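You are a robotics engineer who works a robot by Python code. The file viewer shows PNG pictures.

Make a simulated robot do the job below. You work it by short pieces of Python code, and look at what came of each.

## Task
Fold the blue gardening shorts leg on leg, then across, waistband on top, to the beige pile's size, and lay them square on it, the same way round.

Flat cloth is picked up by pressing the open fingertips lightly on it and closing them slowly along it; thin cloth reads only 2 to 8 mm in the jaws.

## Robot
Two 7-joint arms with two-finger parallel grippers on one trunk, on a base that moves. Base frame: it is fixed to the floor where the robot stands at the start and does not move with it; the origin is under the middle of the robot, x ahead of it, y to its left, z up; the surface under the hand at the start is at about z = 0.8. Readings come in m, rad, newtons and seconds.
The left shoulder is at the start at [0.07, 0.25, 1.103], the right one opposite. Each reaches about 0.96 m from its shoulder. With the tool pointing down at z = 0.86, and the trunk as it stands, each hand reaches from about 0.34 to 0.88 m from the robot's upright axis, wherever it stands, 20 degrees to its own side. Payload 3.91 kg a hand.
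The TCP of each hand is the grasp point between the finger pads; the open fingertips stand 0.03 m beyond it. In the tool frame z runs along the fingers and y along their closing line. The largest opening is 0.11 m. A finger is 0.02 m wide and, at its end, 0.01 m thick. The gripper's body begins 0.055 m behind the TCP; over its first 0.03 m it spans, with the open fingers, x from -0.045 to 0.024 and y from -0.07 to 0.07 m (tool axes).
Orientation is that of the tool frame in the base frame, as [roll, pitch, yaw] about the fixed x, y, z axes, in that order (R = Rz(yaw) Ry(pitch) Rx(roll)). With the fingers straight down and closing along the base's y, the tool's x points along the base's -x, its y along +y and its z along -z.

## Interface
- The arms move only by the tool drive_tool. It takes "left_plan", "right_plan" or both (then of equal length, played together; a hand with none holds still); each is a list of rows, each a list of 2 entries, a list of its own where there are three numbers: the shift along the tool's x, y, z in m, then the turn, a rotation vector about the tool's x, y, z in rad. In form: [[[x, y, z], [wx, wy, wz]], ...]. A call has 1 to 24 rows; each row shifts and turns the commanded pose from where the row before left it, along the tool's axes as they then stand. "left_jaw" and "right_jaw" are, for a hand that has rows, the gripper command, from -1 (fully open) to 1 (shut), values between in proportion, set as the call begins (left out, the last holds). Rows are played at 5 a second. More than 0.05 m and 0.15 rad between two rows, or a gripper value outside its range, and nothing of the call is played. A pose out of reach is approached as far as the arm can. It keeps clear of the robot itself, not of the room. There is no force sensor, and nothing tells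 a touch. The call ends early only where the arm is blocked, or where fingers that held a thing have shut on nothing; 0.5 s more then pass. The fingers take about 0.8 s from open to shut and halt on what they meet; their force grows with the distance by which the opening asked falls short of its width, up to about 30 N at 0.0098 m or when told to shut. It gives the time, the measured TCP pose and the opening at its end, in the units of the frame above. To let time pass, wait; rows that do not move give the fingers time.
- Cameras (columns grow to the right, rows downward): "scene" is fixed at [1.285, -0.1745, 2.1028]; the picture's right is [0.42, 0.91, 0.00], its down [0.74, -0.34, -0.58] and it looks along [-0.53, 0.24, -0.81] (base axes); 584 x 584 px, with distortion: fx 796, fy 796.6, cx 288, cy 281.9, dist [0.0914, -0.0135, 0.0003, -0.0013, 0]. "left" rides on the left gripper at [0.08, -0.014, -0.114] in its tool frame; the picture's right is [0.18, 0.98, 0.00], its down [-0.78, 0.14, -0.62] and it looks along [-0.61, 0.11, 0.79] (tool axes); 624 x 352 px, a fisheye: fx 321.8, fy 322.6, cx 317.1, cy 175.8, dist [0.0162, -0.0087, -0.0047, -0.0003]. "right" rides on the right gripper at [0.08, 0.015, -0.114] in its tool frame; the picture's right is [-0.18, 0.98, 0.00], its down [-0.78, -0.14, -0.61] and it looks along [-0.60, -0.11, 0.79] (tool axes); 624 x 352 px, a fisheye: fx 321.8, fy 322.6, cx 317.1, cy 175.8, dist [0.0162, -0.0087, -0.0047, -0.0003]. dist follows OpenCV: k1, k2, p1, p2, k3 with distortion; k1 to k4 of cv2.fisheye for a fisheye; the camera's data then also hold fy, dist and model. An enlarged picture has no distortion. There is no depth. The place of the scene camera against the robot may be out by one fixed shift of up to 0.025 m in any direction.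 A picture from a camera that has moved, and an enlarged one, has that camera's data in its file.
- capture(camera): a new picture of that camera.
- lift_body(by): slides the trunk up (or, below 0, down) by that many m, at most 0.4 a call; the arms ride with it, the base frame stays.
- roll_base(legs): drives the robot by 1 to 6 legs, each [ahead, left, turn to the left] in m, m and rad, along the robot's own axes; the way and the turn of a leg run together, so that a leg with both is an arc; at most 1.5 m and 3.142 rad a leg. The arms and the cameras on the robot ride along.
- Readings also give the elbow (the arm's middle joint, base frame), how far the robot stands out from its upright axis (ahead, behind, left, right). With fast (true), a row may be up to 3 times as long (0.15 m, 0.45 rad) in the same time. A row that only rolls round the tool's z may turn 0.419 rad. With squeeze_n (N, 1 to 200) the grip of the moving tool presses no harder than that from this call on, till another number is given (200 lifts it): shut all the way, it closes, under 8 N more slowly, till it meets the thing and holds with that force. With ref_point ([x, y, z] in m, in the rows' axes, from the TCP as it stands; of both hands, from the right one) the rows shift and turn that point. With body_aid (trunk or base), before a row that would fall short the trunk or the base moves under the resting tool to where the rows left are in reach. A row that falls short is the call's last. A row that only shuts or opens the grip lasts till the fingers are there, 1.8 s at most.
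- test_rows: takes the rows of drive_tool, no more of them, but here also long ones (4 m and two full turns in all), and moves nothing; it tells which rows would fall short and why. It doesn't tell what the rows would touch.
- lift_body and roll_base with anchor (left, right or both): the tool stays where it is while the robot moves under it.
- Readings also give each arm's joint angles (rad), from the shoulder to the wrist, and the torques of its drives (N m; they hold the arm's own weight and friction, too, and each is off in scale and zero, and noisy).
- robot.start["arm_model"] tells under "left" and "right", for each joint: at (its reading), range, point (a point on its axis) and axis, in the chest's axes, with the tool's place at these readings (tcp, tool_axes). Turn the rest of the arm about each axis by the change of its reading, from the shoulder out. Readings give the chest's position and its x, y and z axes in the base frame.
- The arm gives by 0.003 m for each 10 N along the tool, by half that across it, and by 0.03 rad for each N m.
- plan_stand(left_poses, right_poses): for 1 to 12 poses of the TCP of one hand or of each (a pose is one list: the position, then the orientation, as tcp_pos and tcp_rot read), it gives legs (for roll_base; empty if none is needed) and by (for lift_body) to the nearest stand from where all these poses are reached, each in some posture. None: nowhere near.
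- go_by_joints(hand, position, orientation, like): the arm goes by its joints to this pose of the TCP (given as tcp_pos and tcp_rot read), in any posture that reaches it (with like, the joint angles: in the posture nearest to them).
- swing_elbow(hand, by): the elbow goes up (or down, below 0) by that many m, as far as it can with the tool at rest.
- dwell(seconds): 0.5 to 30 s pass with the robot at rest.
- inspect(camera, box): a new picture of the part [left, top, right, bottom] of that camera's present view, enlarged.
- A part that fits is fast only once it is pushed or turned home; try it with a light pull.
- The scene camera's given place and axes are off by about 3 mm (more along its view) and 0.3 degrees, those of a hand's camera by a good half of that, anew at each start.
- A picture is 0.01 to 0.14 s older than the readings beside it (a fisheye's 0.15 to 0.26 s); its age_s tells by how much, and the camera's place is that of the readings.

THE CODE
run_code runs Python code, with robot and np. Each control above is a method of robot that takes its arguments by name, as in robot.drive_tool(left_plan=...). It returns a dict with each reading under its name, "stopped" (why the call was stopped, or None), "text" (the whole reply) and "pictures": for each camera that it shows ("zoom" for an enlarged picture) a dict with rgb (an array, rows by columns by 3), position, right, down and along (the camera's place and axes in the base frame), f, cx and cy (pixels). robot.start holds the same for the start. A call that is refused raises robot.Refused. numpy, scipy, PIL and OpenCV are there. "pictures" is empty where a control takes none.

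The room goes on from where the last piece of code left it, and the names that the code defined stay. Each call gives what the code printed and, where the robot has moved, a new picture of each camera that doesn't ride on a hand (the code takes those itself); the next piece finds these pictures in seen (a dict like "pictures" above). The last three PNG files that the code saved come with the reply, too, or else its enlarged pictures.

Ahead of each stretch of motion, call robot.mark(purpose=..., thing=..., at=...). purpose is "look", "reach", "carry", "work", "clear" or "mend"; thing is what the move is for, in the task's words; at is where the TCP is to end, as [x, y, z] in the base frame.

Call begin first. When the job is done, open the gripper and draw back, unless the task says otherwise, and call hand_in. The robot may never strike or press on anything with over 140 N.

Request:
begin()

```text
The code runs in /workdir/runs/start0.
time: 0.0
left_tcp_pos: [0.5452, 0.3037, 1.1279]
left_tcp_rot: [3.135, -0.003, 3.135]
left_gripper_width: 0.11
left_joint angles: [2.248, 0.913, -1.899, 1.765, 2.0, -1.716, 0.806]
left_joint torques: [16.5, -8.59, 10.77, -3.03, 0.11, 0.31, -0.16]
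left_elbow: [0.2761, 0.5549, 1.2601]
right_tcp_pos: [0.6698, -0.1905, 1.0855]
right_tcp_rot: [-3.138, -0.008, -3.14]
right_gripper_width: 0.11
right_joint angles: [1.95, 0.546, -1.723, 1.358, -1.264, 1.691, -2.339]
right_joint torques: [29.28, 0.04, 8.99, -1.69, 0.04, 0.3, 0.1]
right_elbow: [0.398, -0.441, 1.2298]
trunk travel left (down, up): [-0.538, 0.402]
robot x, y, heading: [-0.0011, 0.0009, -0.002]
stands out: [0.72, 0.29, 0.64, 0.52]
chest position: [0.0045, 0.0005, 1.1029]
chest axes: [[1.0, 0.0, -0.0041], [0.0, 1.0, -0.0005], [0.0041, 0.0005, 1.0]]
at 0 s; pictures: scene
```

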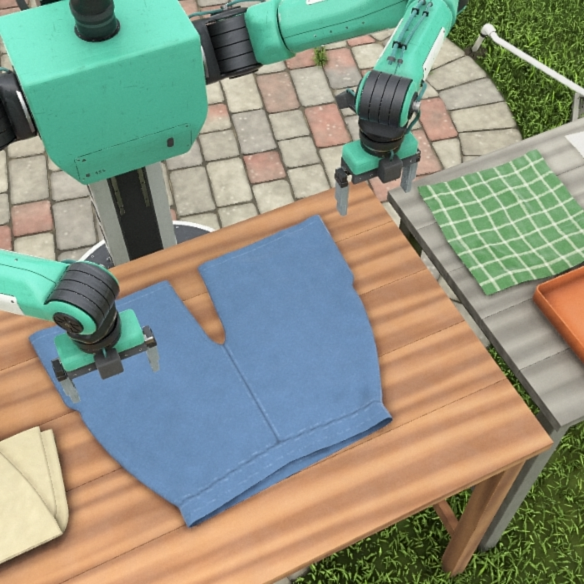

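```python
from PIL import Image
import cv2
print(robot.start.keys())
print(robot.start['arm_model'])
P={}
for c in ['scene','left','right']:
    r=robot.capture(camera=c)
    p=r['pictures'][c]; P[c]=p
    print(c,{k:v for k,v in p.items() if k!='rgb'})
    im=Image.fromarray(p['rgb']); im=im.resize((im.width*2,im.height*2),Image.LANCZOS); im.save(f'{c}.png')
```

```text
dict_keys(['stopped', 'text', 'time', 'left_tcp_pos', 'left_tcp_rot', 'left_gripper_width', 'left_joint angles', 'left_joint torques', 'left_elbow', 'right_tcp_pos', 'right_tcp_rot', 'right_gripper_width', 'right_joint angles', 'right_joint torques', 'right_elbow', 'trunk travel left (down, up)', 'robot x, y, heading', 'stands out', 'chest position', 'chest axes', 'pictures', 'arm_model'])
{'left': {'at': [2.24711, 0.91351, -1.89874, 1.764, 2.0005, -1.71583, 0.80617], 'range': [[-1.15192, 2.96706], [-0.40143, 2.56563], [-2.56563, 2.56563], [0.03491, 2.51327], [-2.86234, 2.86234], [-2.00713, 2.00713], [-3.00197, 3.00197]], 'point': [[0.0655, 0.1738, 0.0007], [0.0655, 0.2494, 0.0007], [0.1225, 0.3444, 0.0469], [0.2712, 0.5544, 0.1591], [0.3639, 0.4825, 0.1844], [0.5349, 0.3014, 0.2203], [0.5351, 0.3018, 0.1653]], 'axis': [[0.0, -1.0, -0.0005], [-0.6292, -0.0004, 0.7773], [-0.4749, -0.7914, -0.3848], [0.3974, 0.1973, -0.8962], [-0.6793, 0.7198, -0.1428], [-0.7264, -0.6872, -0.0086], [-0.005, -0.0072, 1.0]], 'slides': [False, False, False, False, False, False, False], 'tcp': [0.5358, 0.3028, 0.0303], 'tool_axes': [[-1.0, 0.0069, -0.005], [0.0069, 0.9999, 0.0073], [0.005, 0.0072, -1.0]]}, 'right': {'at': [1.94936, 0.54716, -1.72334, 1.35822, -1.26397, 1.69105, -2.33839], 'range': [[-1.15192, 2.96706], [-0.40143, 2.56563], [-2.56563, 2.56563], [0.03491, 2.51327], [-2.86234, 2.86234], [-2.00713, 2.00713], [-3.00197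, 3.00197]], 'point': [[0.0655, -0.175, 0.0005], [0.0655, -0.2506, 0.0005], [0.1606, -0.313, 0.0387], [0.3931, -0.4418, 0.1289], [0.4879, -0.3709, 0.1489], [0.6612, -0.1909, 0.1784], [0.6612, -0.1911, 0.1234]], 'axis': [[0.0, -1.0, -0.0005], [0.3734, 0.0005, -0.9277], [0.7923, -0.5204, 0.3186], [-0.2957, 0.1294, 0.9465], [0.6889, 0.7152, 0.1175], [-0.7202, 0.6938, -0.0007], [-0.0012, -0.0023, -1.0]], 'slides': [False, False, False, False, False, False, False], 'tcp': [0.661, -0.1914, -0.0116], 'tool_axes': [[-1.0, -0.0009, 0.0012], [-0.0009, 1.0, -0.0023], [-0.0012, -0.0023, -1.0]]}}
scene {'position': array([ 1.285 , -0.1745,  2.1028]), 'right': array([0.417 , 0.9089, 0.    ]), 'down': array([ 0.7402, -0.3396, -0.5803]), 'along': array([-0.5274,  0.242 , -0.8144]), 'f': 796.0, 'cx': 288.0, 'cy': 281.9, 'fy': 796.6, 'dist': array([ 0.0914, -0.0135,  0.0003, -0.0013,  0.    ]), 'model': 'radial', 'age_s': 0.05}
left {'position': array([0.466 , 0.2902, 1.241 ]), 'right': array([-0.1713,  0.9852,  0.0068]), 'down': array([0.7781, 0.1311, 0.6143]), 'along': array([ 0.6043,  0.1105, -0.789 ]), 'f': 321.8, 'cx': 317.1, 'cy': 175.8, 'fy': 322.6, 'dist': array([ 0.0162, -0.0087, -0.0047, -0.0003]), 'model': 'fisheye', 'age_s': 0.195}
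right {'position': array([ 0.5916, -0.1754,  1.2004]), 'right': array([ 0.1773,  0.9841, -0.0045]), 'down': array([ 0.781 , -0.1379,  0.6091]), 'along': array([ 0.5988, -0.1115, -0.7931]), 'f': 321.8, 'cx': 317.1, 'cy': 175.8, 'fy': 322.6, 'dist': array([ 0.0162, -0.0087, -0.0047, -0.0003]), 'model': 'fisheye', 'age_s': 0.156}
at 0 s; pictures: scene.png, left.png, right.png
```

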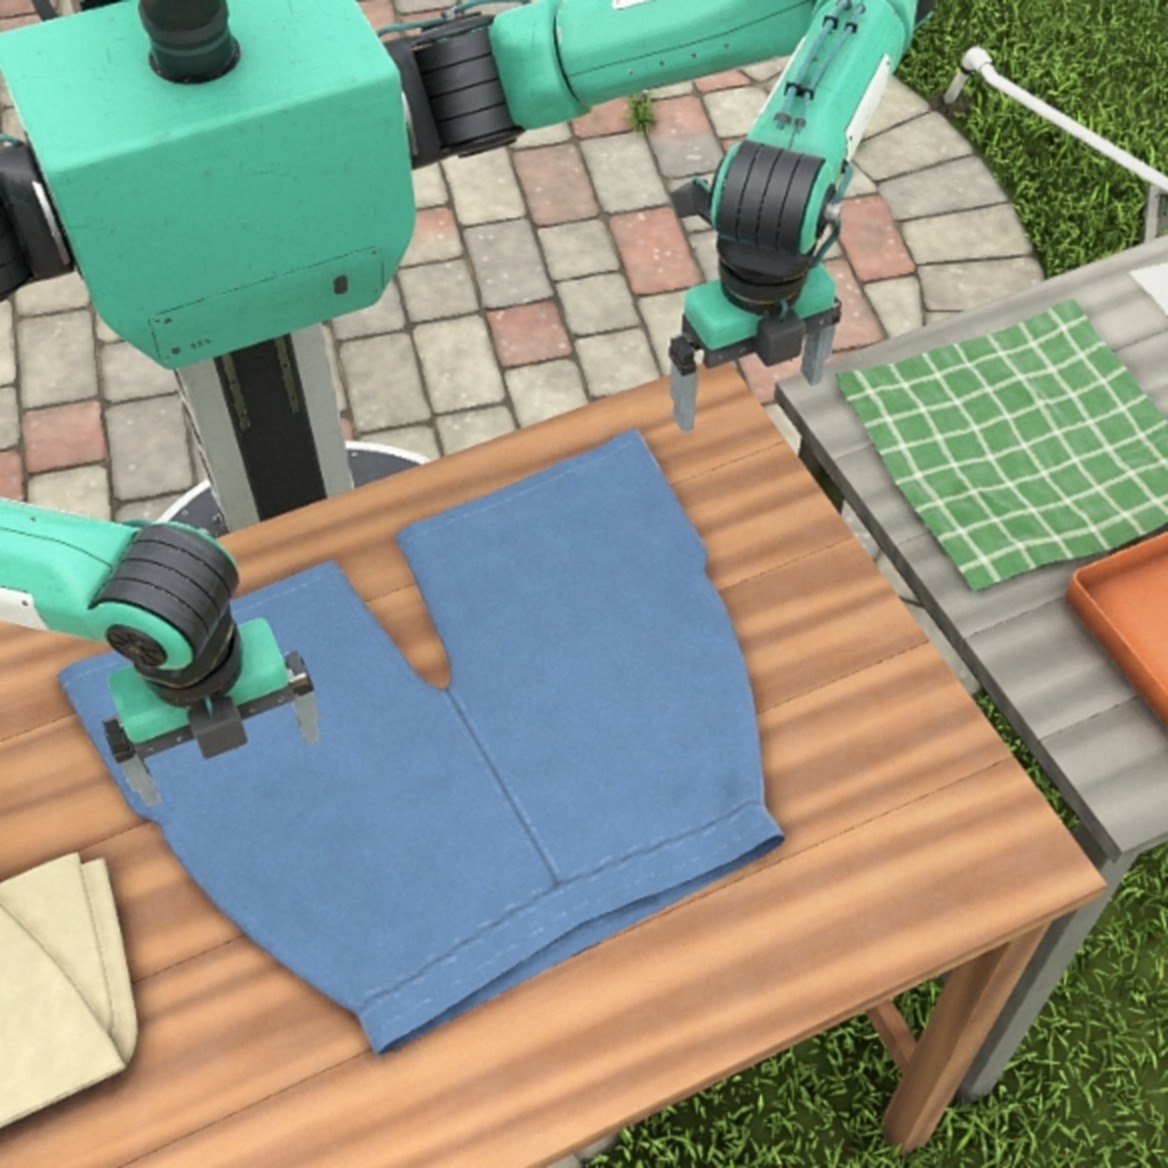

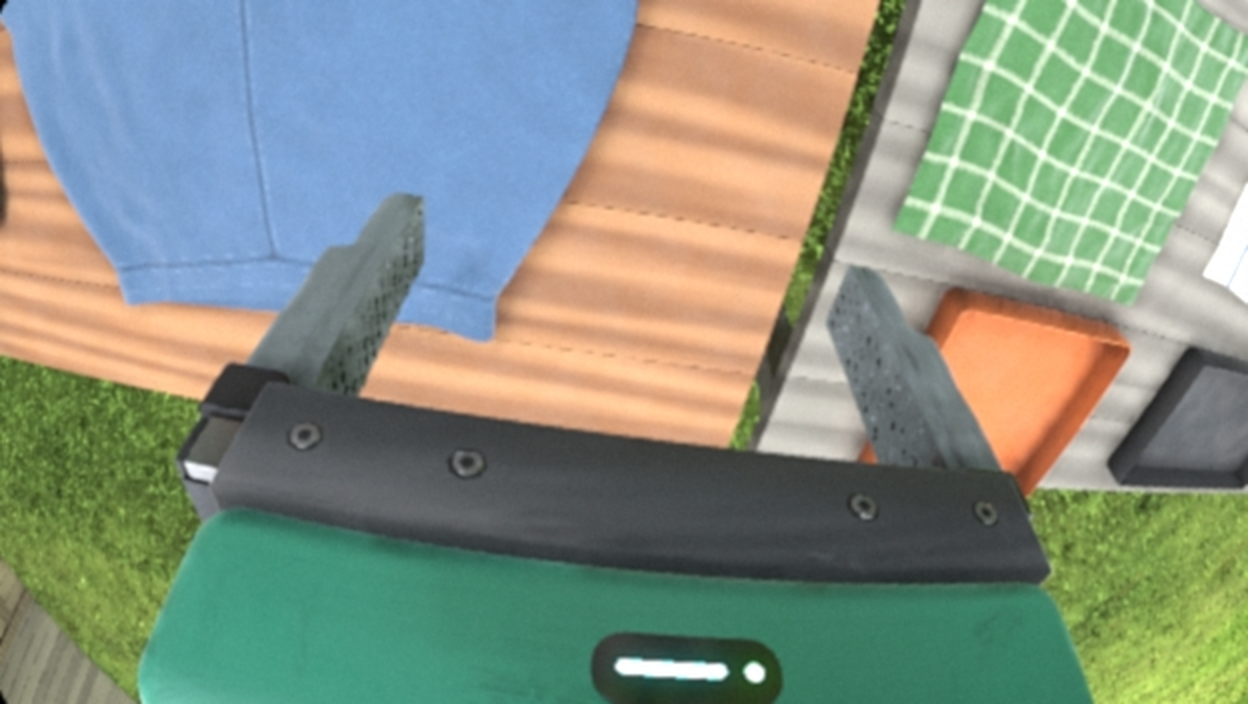

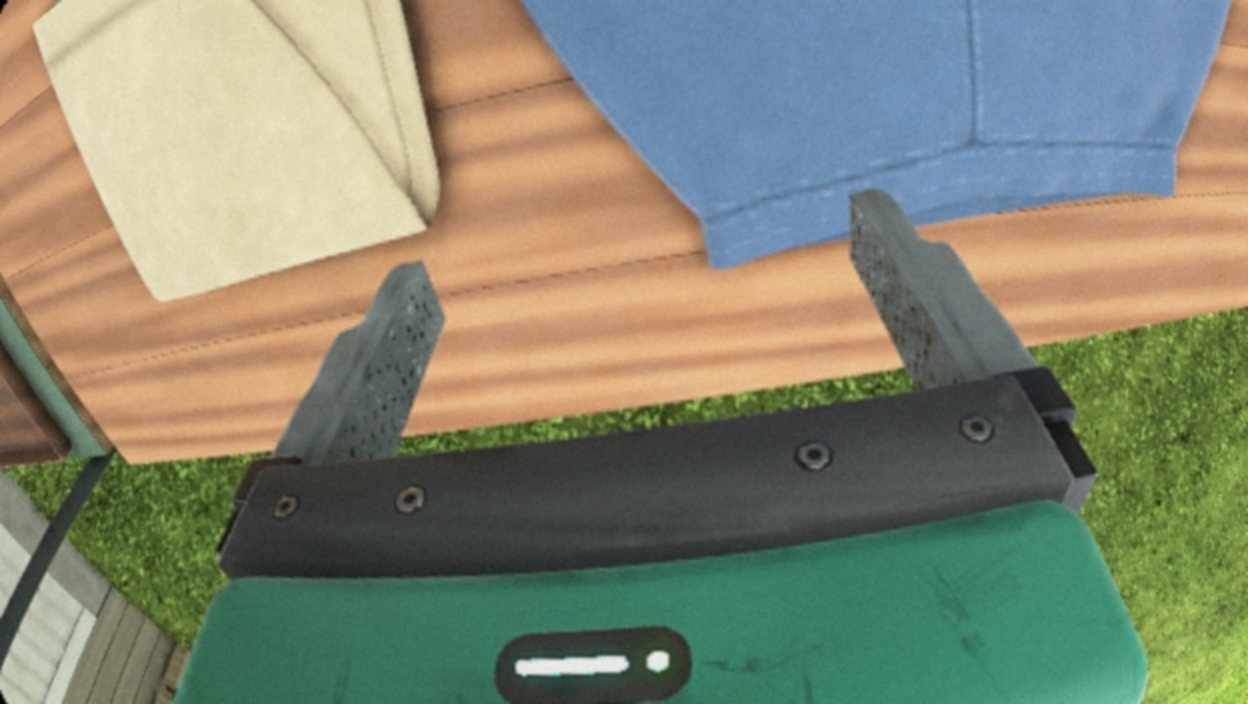

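```python
from scipy.spatial.transform import Rotation as Rot
from PIL import ImageDraw
def camR(p): return np.array([p['right'],p['down'],p['along']],float)
def proj(p,X):
    X=np.asarray(X,float); sh=X.shape[:-1]
    c=(X.reshape(-1,3)-np.array(p['position']))@camR(p).T
    fx=p['f']; fy=p.get('fy',fx); m=p.get('model',None); d=p.get('dist',None)
    if m=='fisheye':
        r=np.hypot(c[:,0],c[:,1]); th=np.arctan2(r,c[:,2])
        td=th*(1+d[0]*th**2+d[1]*th**4+d[2]*th**6+d[3]*th**8)
        td=np.where(th>1.35,10,td)
        s=td/np.maximum(r,1e-9); x=c[:,0]*s; y=c[:,1]*s
    else:
        x=c[:,0]/c[:,2]; y=c[:,1]/c[:,2]
        if d is not None and m is not None:
            r2=x*x+y*y; k=1+d[0]*r2+d[1]*r2**2+d[4]*r2**3
            x,y=x*k+2*d[2]*x*y+d[3]*(r2+2*x*x), y*k+d[2]*(r2+2*y*y)+2*d[3]*x*y
    return np.stack([fx*x+p['cx'],fy*y+p['cy']],-1).reshape(sh+(2,))
def ray(p,uv):
    fx=p['f']; fy=p.get('fy',fx); m=p.get('model',None)
    K=np.array([[fx,0,p['cx']],[0,fy,p['cy']],[0,0,1.]])
    a=np.array(uv,float).reshape(-1,1,2)
    if m=='fisheye':
        x=(a[:,0,0]-p['cx'])/fx; y=(a[:,0,1]-p['cy'])/fy; td=np.hypot(x,y); th=td.copy(); d=p['dist']
        for i in range(30): th=td/(1+d[0]*th**2+d[1]*th**4+d[2]*th**6+d[3]*th**8)
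        v=np.stack([x/td*np.sin(th),y/td*np.sin(th),np.cos(th)],-1)
    else:
        if m is None: n=np.stack([(a[:,0,0]-p['cx'])/fx,(a[:,0,1]-p['cy'])/fy],-1)
        else: n=cv2.undistortPoints(a,K,np.array(p['dist'],float))[:,0]
        v=np.c_[n,np.ones(len(n))]
    v=v@camR(p); return v/np.linalg.norm(v,axis=1,keepdims=True)
def onz(p,uv,z):
    v=ray(p,uv); o=np.array(p['position']); return o+v*((z-o[2])/v[:,2:3])
def tri(obs):
    A=np.zeros((3,3)); b=np.zeros(3); L=[]
    for p,uv in obs:
        v=ray(p,uv)[0]; M=np.eye(3)-np.outer(v,v); A+=M; b+=M@np.array(p['position']); L.append((M,np.array(p['position'])))
    X=np.linalg.solve(A,b); return X,[round(float(np.linalg.norm(M@(X-o))),4) for M,o in L]
def ortho(p,z,xr=(0.25,1.1),yr=(-0.8,0.5),res=0.001,grid=0.05,name=None):
    xs=np.arange(xr[1],xr[0],-res); ys=np.arange(yr[1],yr[0],-res)
    X,Y=np.meshgrid(xs,ys,indexing='ij')
    uv=proj(p,np.stack([X,Y,np.full_like(X,z)],-1)).astype(np.float32)
    im=cv2.remap(p['rgb'],uv[...,0],uv[...,1],cv2.INTER_CUBIC)
    im=Image.fromarray(im)
    if grid:
        d=ImageDraw.Draw(im,'RGBA')
        for x in np.arange(np.ceil(xr[0]/grid)*grid,xr[1],grid):
            r=(xr[1]-x)/res; d.line([(0,r),(im.width,r)],fill=(255,255,255,60)); d.text((2,r-10),f'{x:.2f}',fill=(255,255,0,255))
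        for y in np.arange(np.ceil(yr[0]/grid)*grid,yr[1],grid):
            c=(yr[1]-y)/res; d.line([(c,0),(c,im.height)],fill=(255,255,255,60)); d.text((c+2,2),f'{y:.2f}',fill=(255,255,0,255))
    if name: im.save(name)
    return im
P0=dict(P)
for c in P: ortho(P[c],0.8,name=f'o_{c}.png')
for nm,obs in dict(
  wl=[(P['scene'],(783/2,838/2)),(P['left'],(491/2,340/2)),(P['right'],(1174/2,194/2))],
  wr=[(P['scene'],(379/2,1051/2)),(P['left'],(129/2,303/2)),(P['right'],(714/2,268/2))],
  mid=[(P['scene'],(558/2,884/2)),(P['left'],(273/2,257/2)),(P['right'],(974/2,143/2))],
  pile=[(P['scene'],(126/2,1068/2)),(P['right'],(427/2,229/2))]).items():
    print(nm,tri(obs), tri(obs[1:]) if len(obs)>2 else '')
```

```text
wl (array([0.79961119, 0.2366212 , 0.81734421]), [0.0124, 0.0071, 0.0064]) (array([0.79993152, 0.22938829, 0.81556911]), [0.0002, 0.0002])
wr (array([ 0.82123118, -0.15102846,  0.81121502]), [0.0131, 0.0034, 0.0112]) (array([ 0.82672275, -0.16201514,  0.80253578]), [0.001, 0.001])
mid (array([0.75083904, 0.0392739 , 0.80844413]), [0.0139, 0.0067, 0.0089]) (array([0.75184921, 0.03076352, 0.80521477]), [0.0011, 0.0011])
pile (array([ 0.75092678, -0.33373778,  0.82811436]), [0.0111, 0.0111])
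at 0 s; pictures: o_scene.png, o_left.png, o_right.png
```

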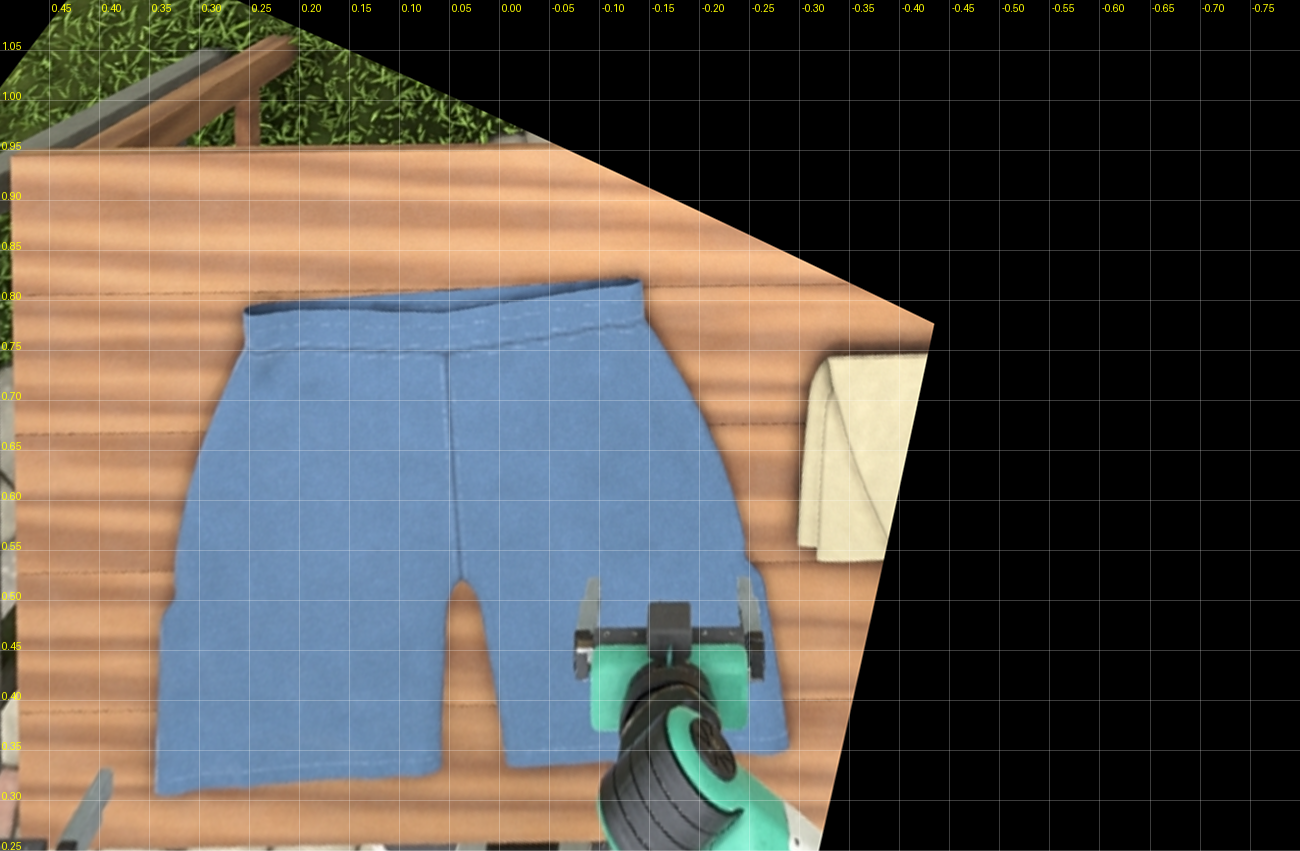

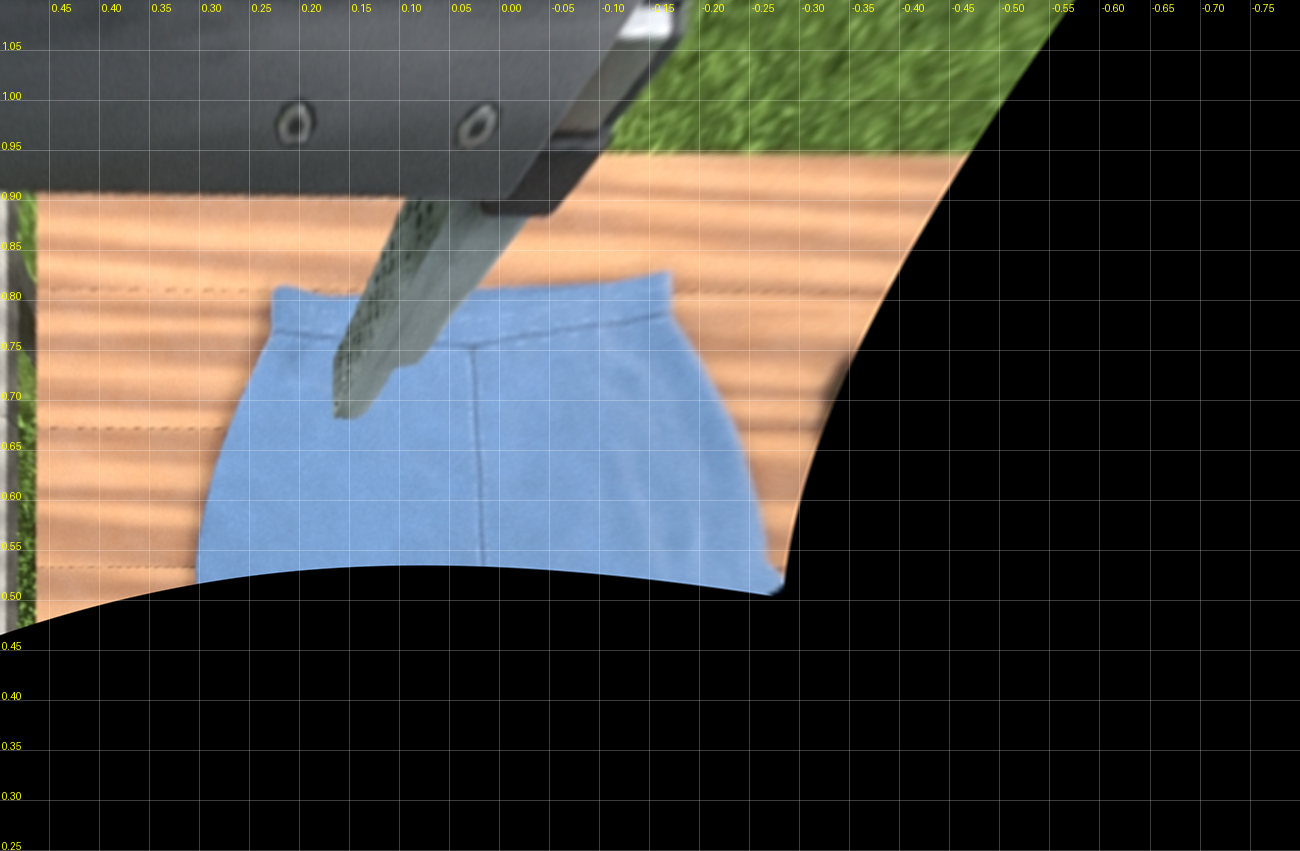

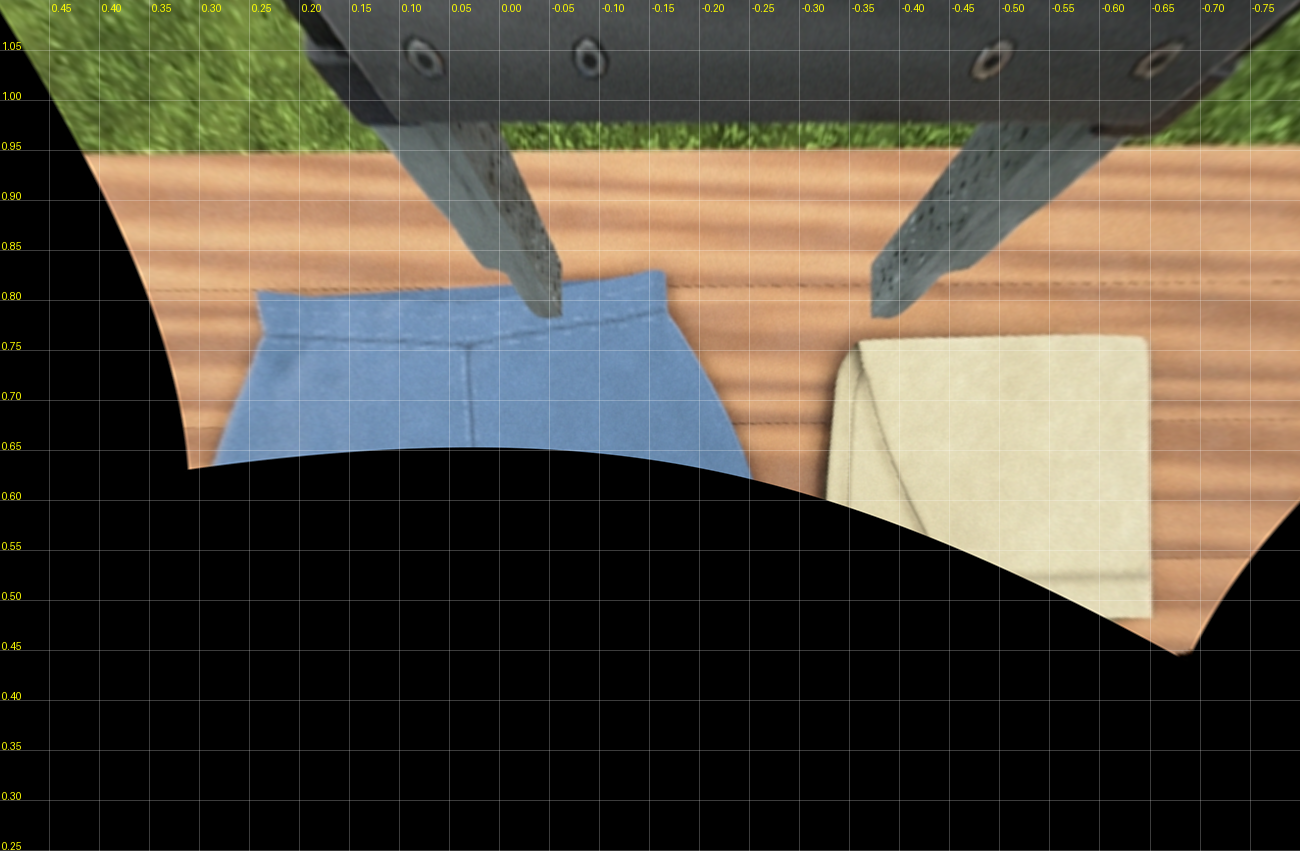

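```python
r=robot.inspect(camera='scene',box=[0,410,160,570]); z1=r['pictures']['zoom']; Image.fromarray(z1['rgb']).save('z1.png')
print({k:v for k,v in z1.items() if k!='rgb'}, z1['rgb'].shape)
r=robot.inspect(camera='right',box=[0,0,260,170]); z2=r['pictures']['zoom']; Image.fromarray(z2['rgb']).save('z2.png')
print({k:v for k,v in z2.items() if k!='rgb'}, z2['rgb'].shape)
r=robot.inspect(camera='scene',box=[160,330,410,580]); z3=r['pictures']['zoom']; Image.fromarray(z3['rgb']).save('z3.png')
```

```text
{'position': array([ 1.285 , -0.1745,  2.1028]), 'right': array([0.417 , 0.9089, 0.    ]), 'down': array([ 0.7402, -0.3396, -0.5803]), 'along': array([-0.5274,  0.242 , -0.8144]), 'f': 2947.9, 'cx': 1050.6, 'cy': -467.3, 'age_s': 0.05} (584, 584, 3)
{'position': array([ 0.5916, -0.1754,  1.2004]), 'right': array([ 0.1773,  0.9841, -0.0045]), 'down': array([ 0.781 , -0.1379,  0.6091]), 'along': array([ 0.5988, -0.1115, -0.7931]), 'f': 293.5, 'cx': 629.2, 'cy': 629.2, 'age_s': 0.156} (624, 624, 3)
at 0 s; pictures: z1.png, z2.png, z3.png
```

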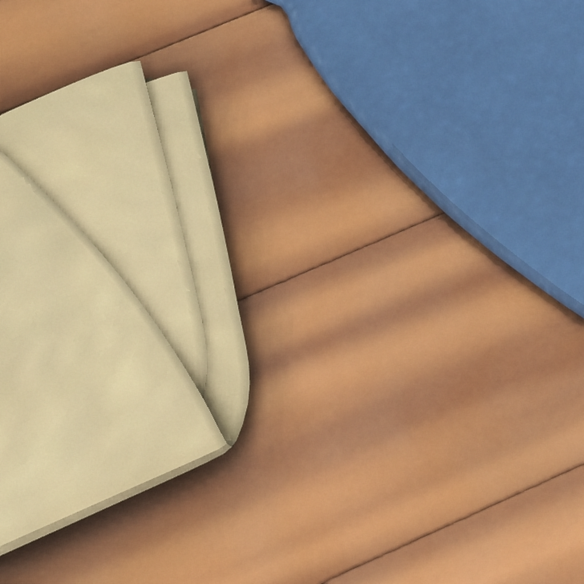

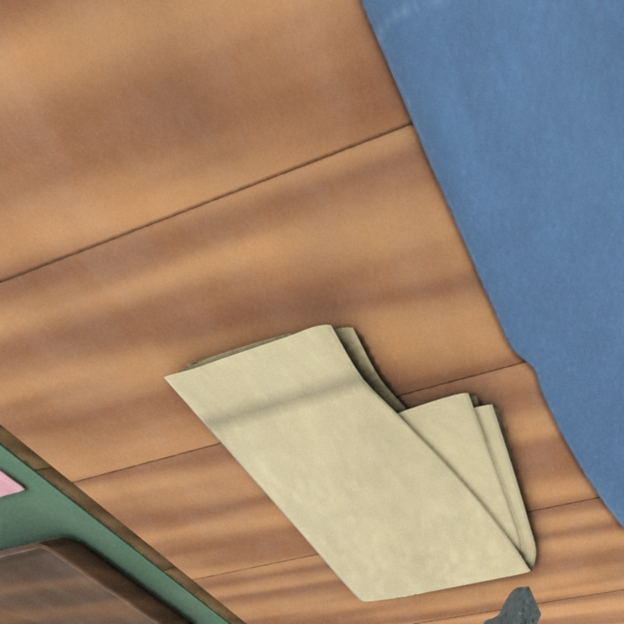

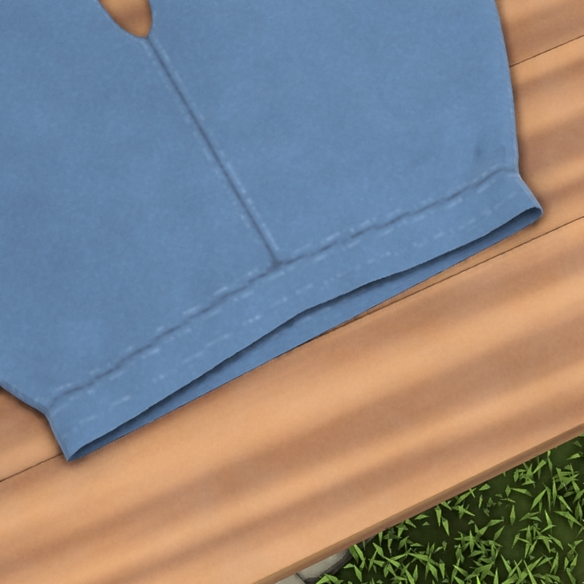

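```python
ortho(z2,0.82,xr=(0.35,0.9),yr=(-0.8,-0.2),res=0.0006,name='a.png')
r=robot.inspect(camera='right',box=[0,0,230,150]); z4=r['pictures']['zoom']
print({k:v for k,v in z4.items() if k!='rgb'}, z4['rgb'].shape)
r=robot.inspect(camera='right',box=[60,10,240,160]); z5=r['pictures']['zoom']; Image.fromarray(z5['rgb']).resize((1248,1248),Image.LANCZOS).save('b.png')
print({k:v for k,v in z5.items() if k!='rgb'}, z5['rgb'].shape)
Image.fromarray(z2['rgb']).crop((140,300,560,620)).resize((1260,960),Image.LANCZOS).save('c.png')
```

```text
{'position': array([ 0.5916, -0.1754,  1.2004]), 'right': array([ 0.1773,  0.9841, -0.0045]), 'down': array([ 0.781 , -0.1379,  0.6091]), 'along': array([ 0.5988, -0.1115, -0.7931]), 'f': 302.6, 'cx': 648.7, 'cy': 648.7, 'age_s': 0.156} (624, 624, 3)
{'position': array([ 0.5916, -0.1754,  1.2004]), 'right': array([ 0.1773,  0.9841, -0.0045]), 'down': array([ 0.781 , -0.1379,  0.6091]), 'along': array([ 0.5988, -0.1115, -0.7931]), 'f': 676.7, 'cx': 789.2, 'cy': 582.7, 'age_s': 0.156} (624, 624, 3)
at 0 s; pictures: a.png, b.png, c.png
```

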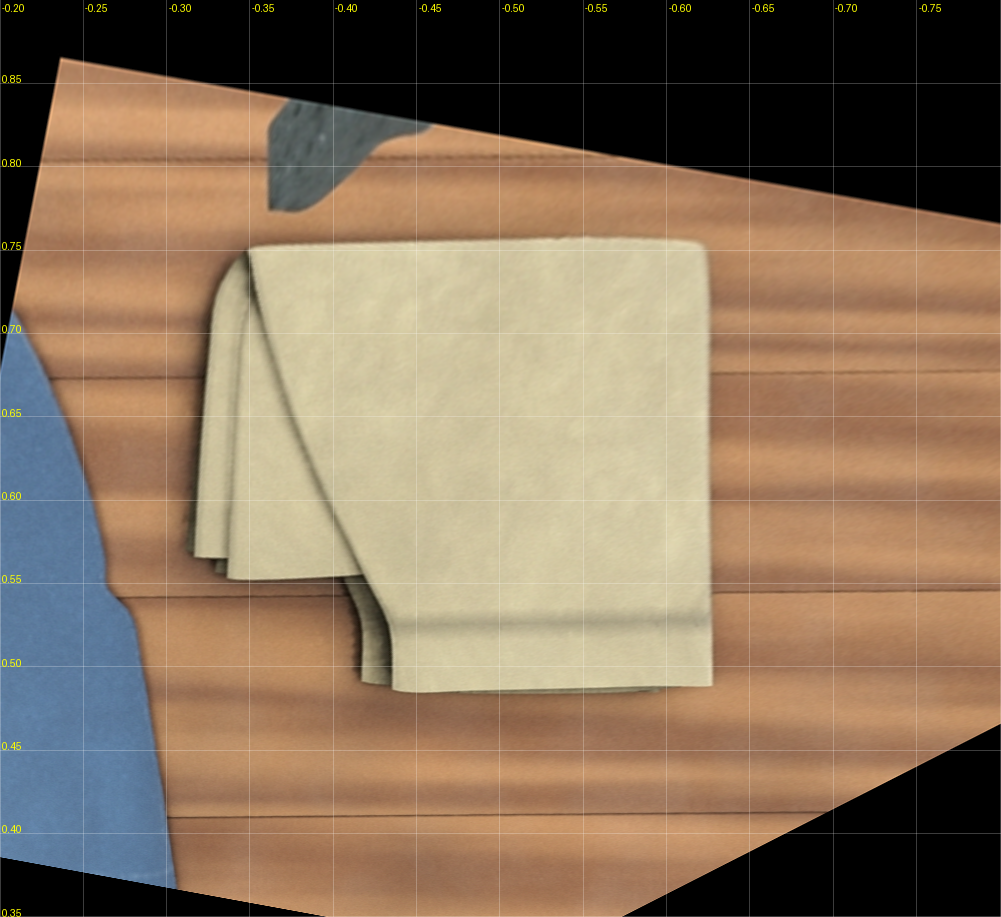

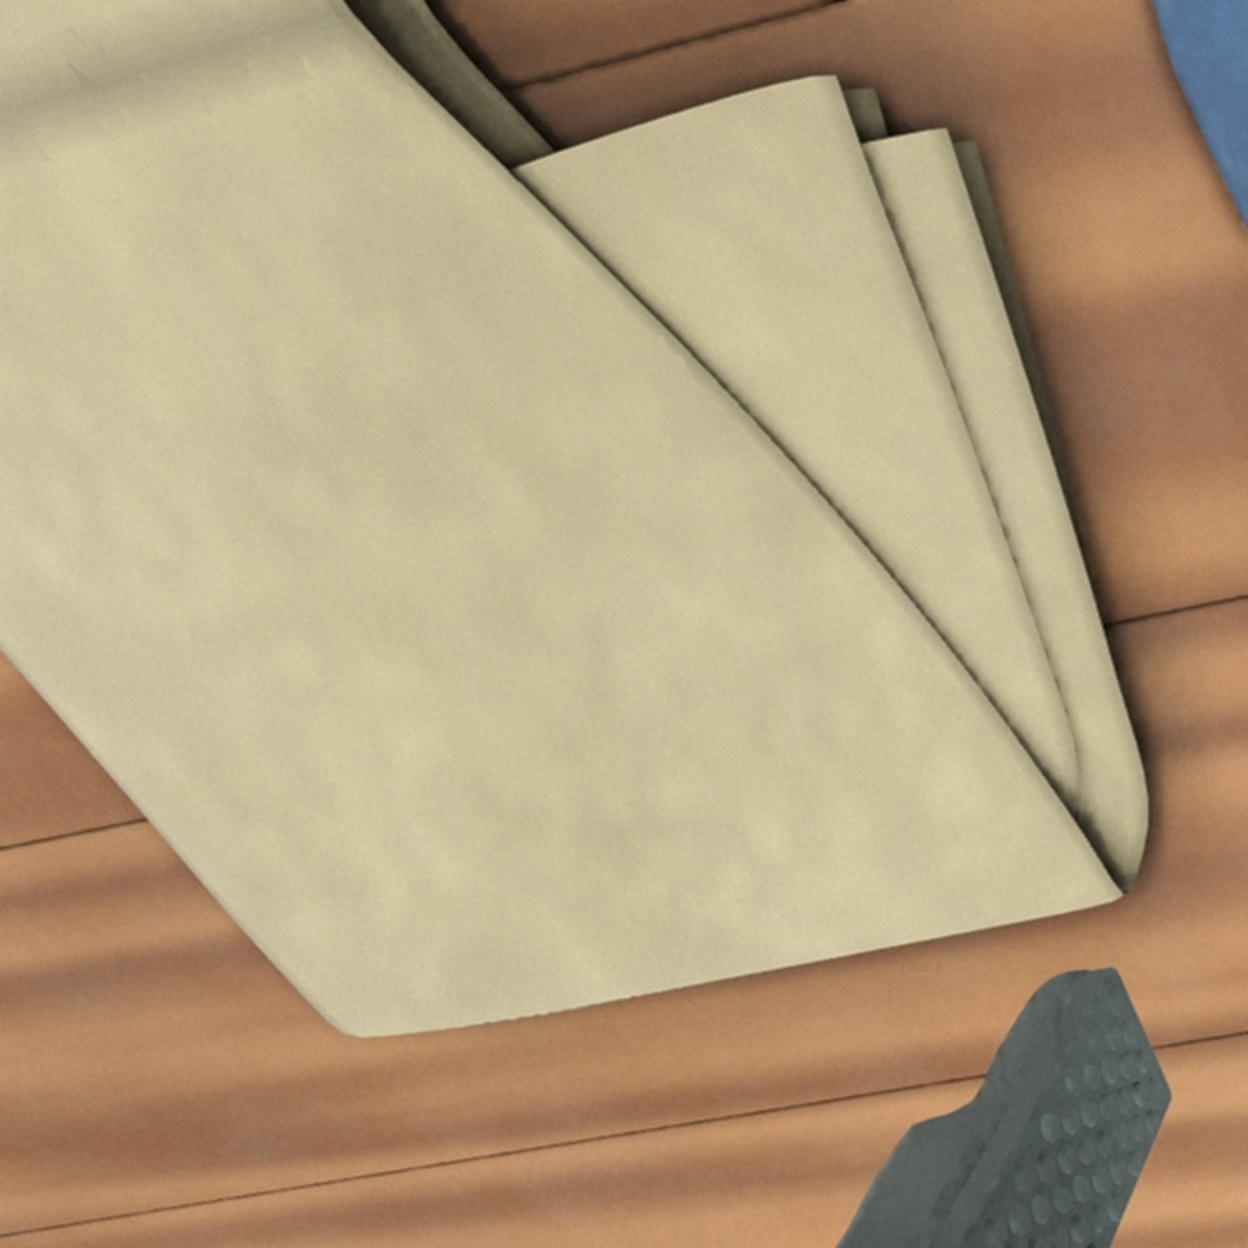

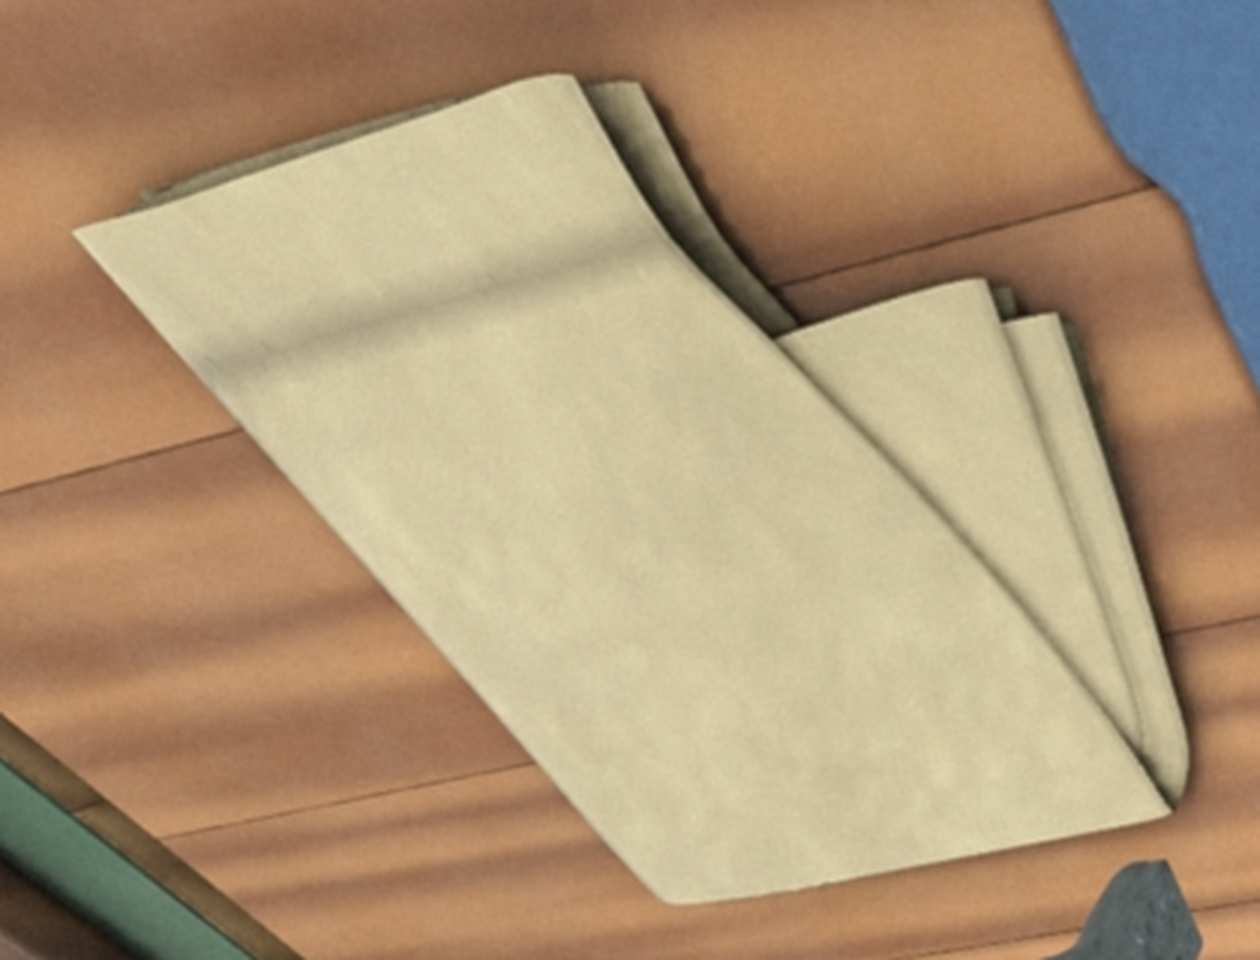

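```python
def zoom(c,box):
    return robot.inspect(camera=c,box=box)['pictures']['zoom']
zl=zoom('left',[0,0,330,180]); zr=zoom('right',[260,0,624,150]); zs=zoom('scene',[10,190,410,584])
for n,z in [('a',zl),('b',zr),('c',zs)]:
    print({k:v for k,v in z.items() if k in('f','cx','cy')})
    Image.fromarray(z['rgb']).resize((z['rgb'].shape[1]*2,z['rgb'].shape[0]*2),Image.LANCZOS).save(n+'.png')
```

```text
{'f': 285.1, 'cx': 611.2, 'cy': 611.2}
{'f': 327.1, 'cx': 64.8, 'cy': 484.8}
{'f': 1173.6, 'cx': 404.5, 'cy': 140.0}
at 0 s; pictures: a.png, b.png, c.png
```

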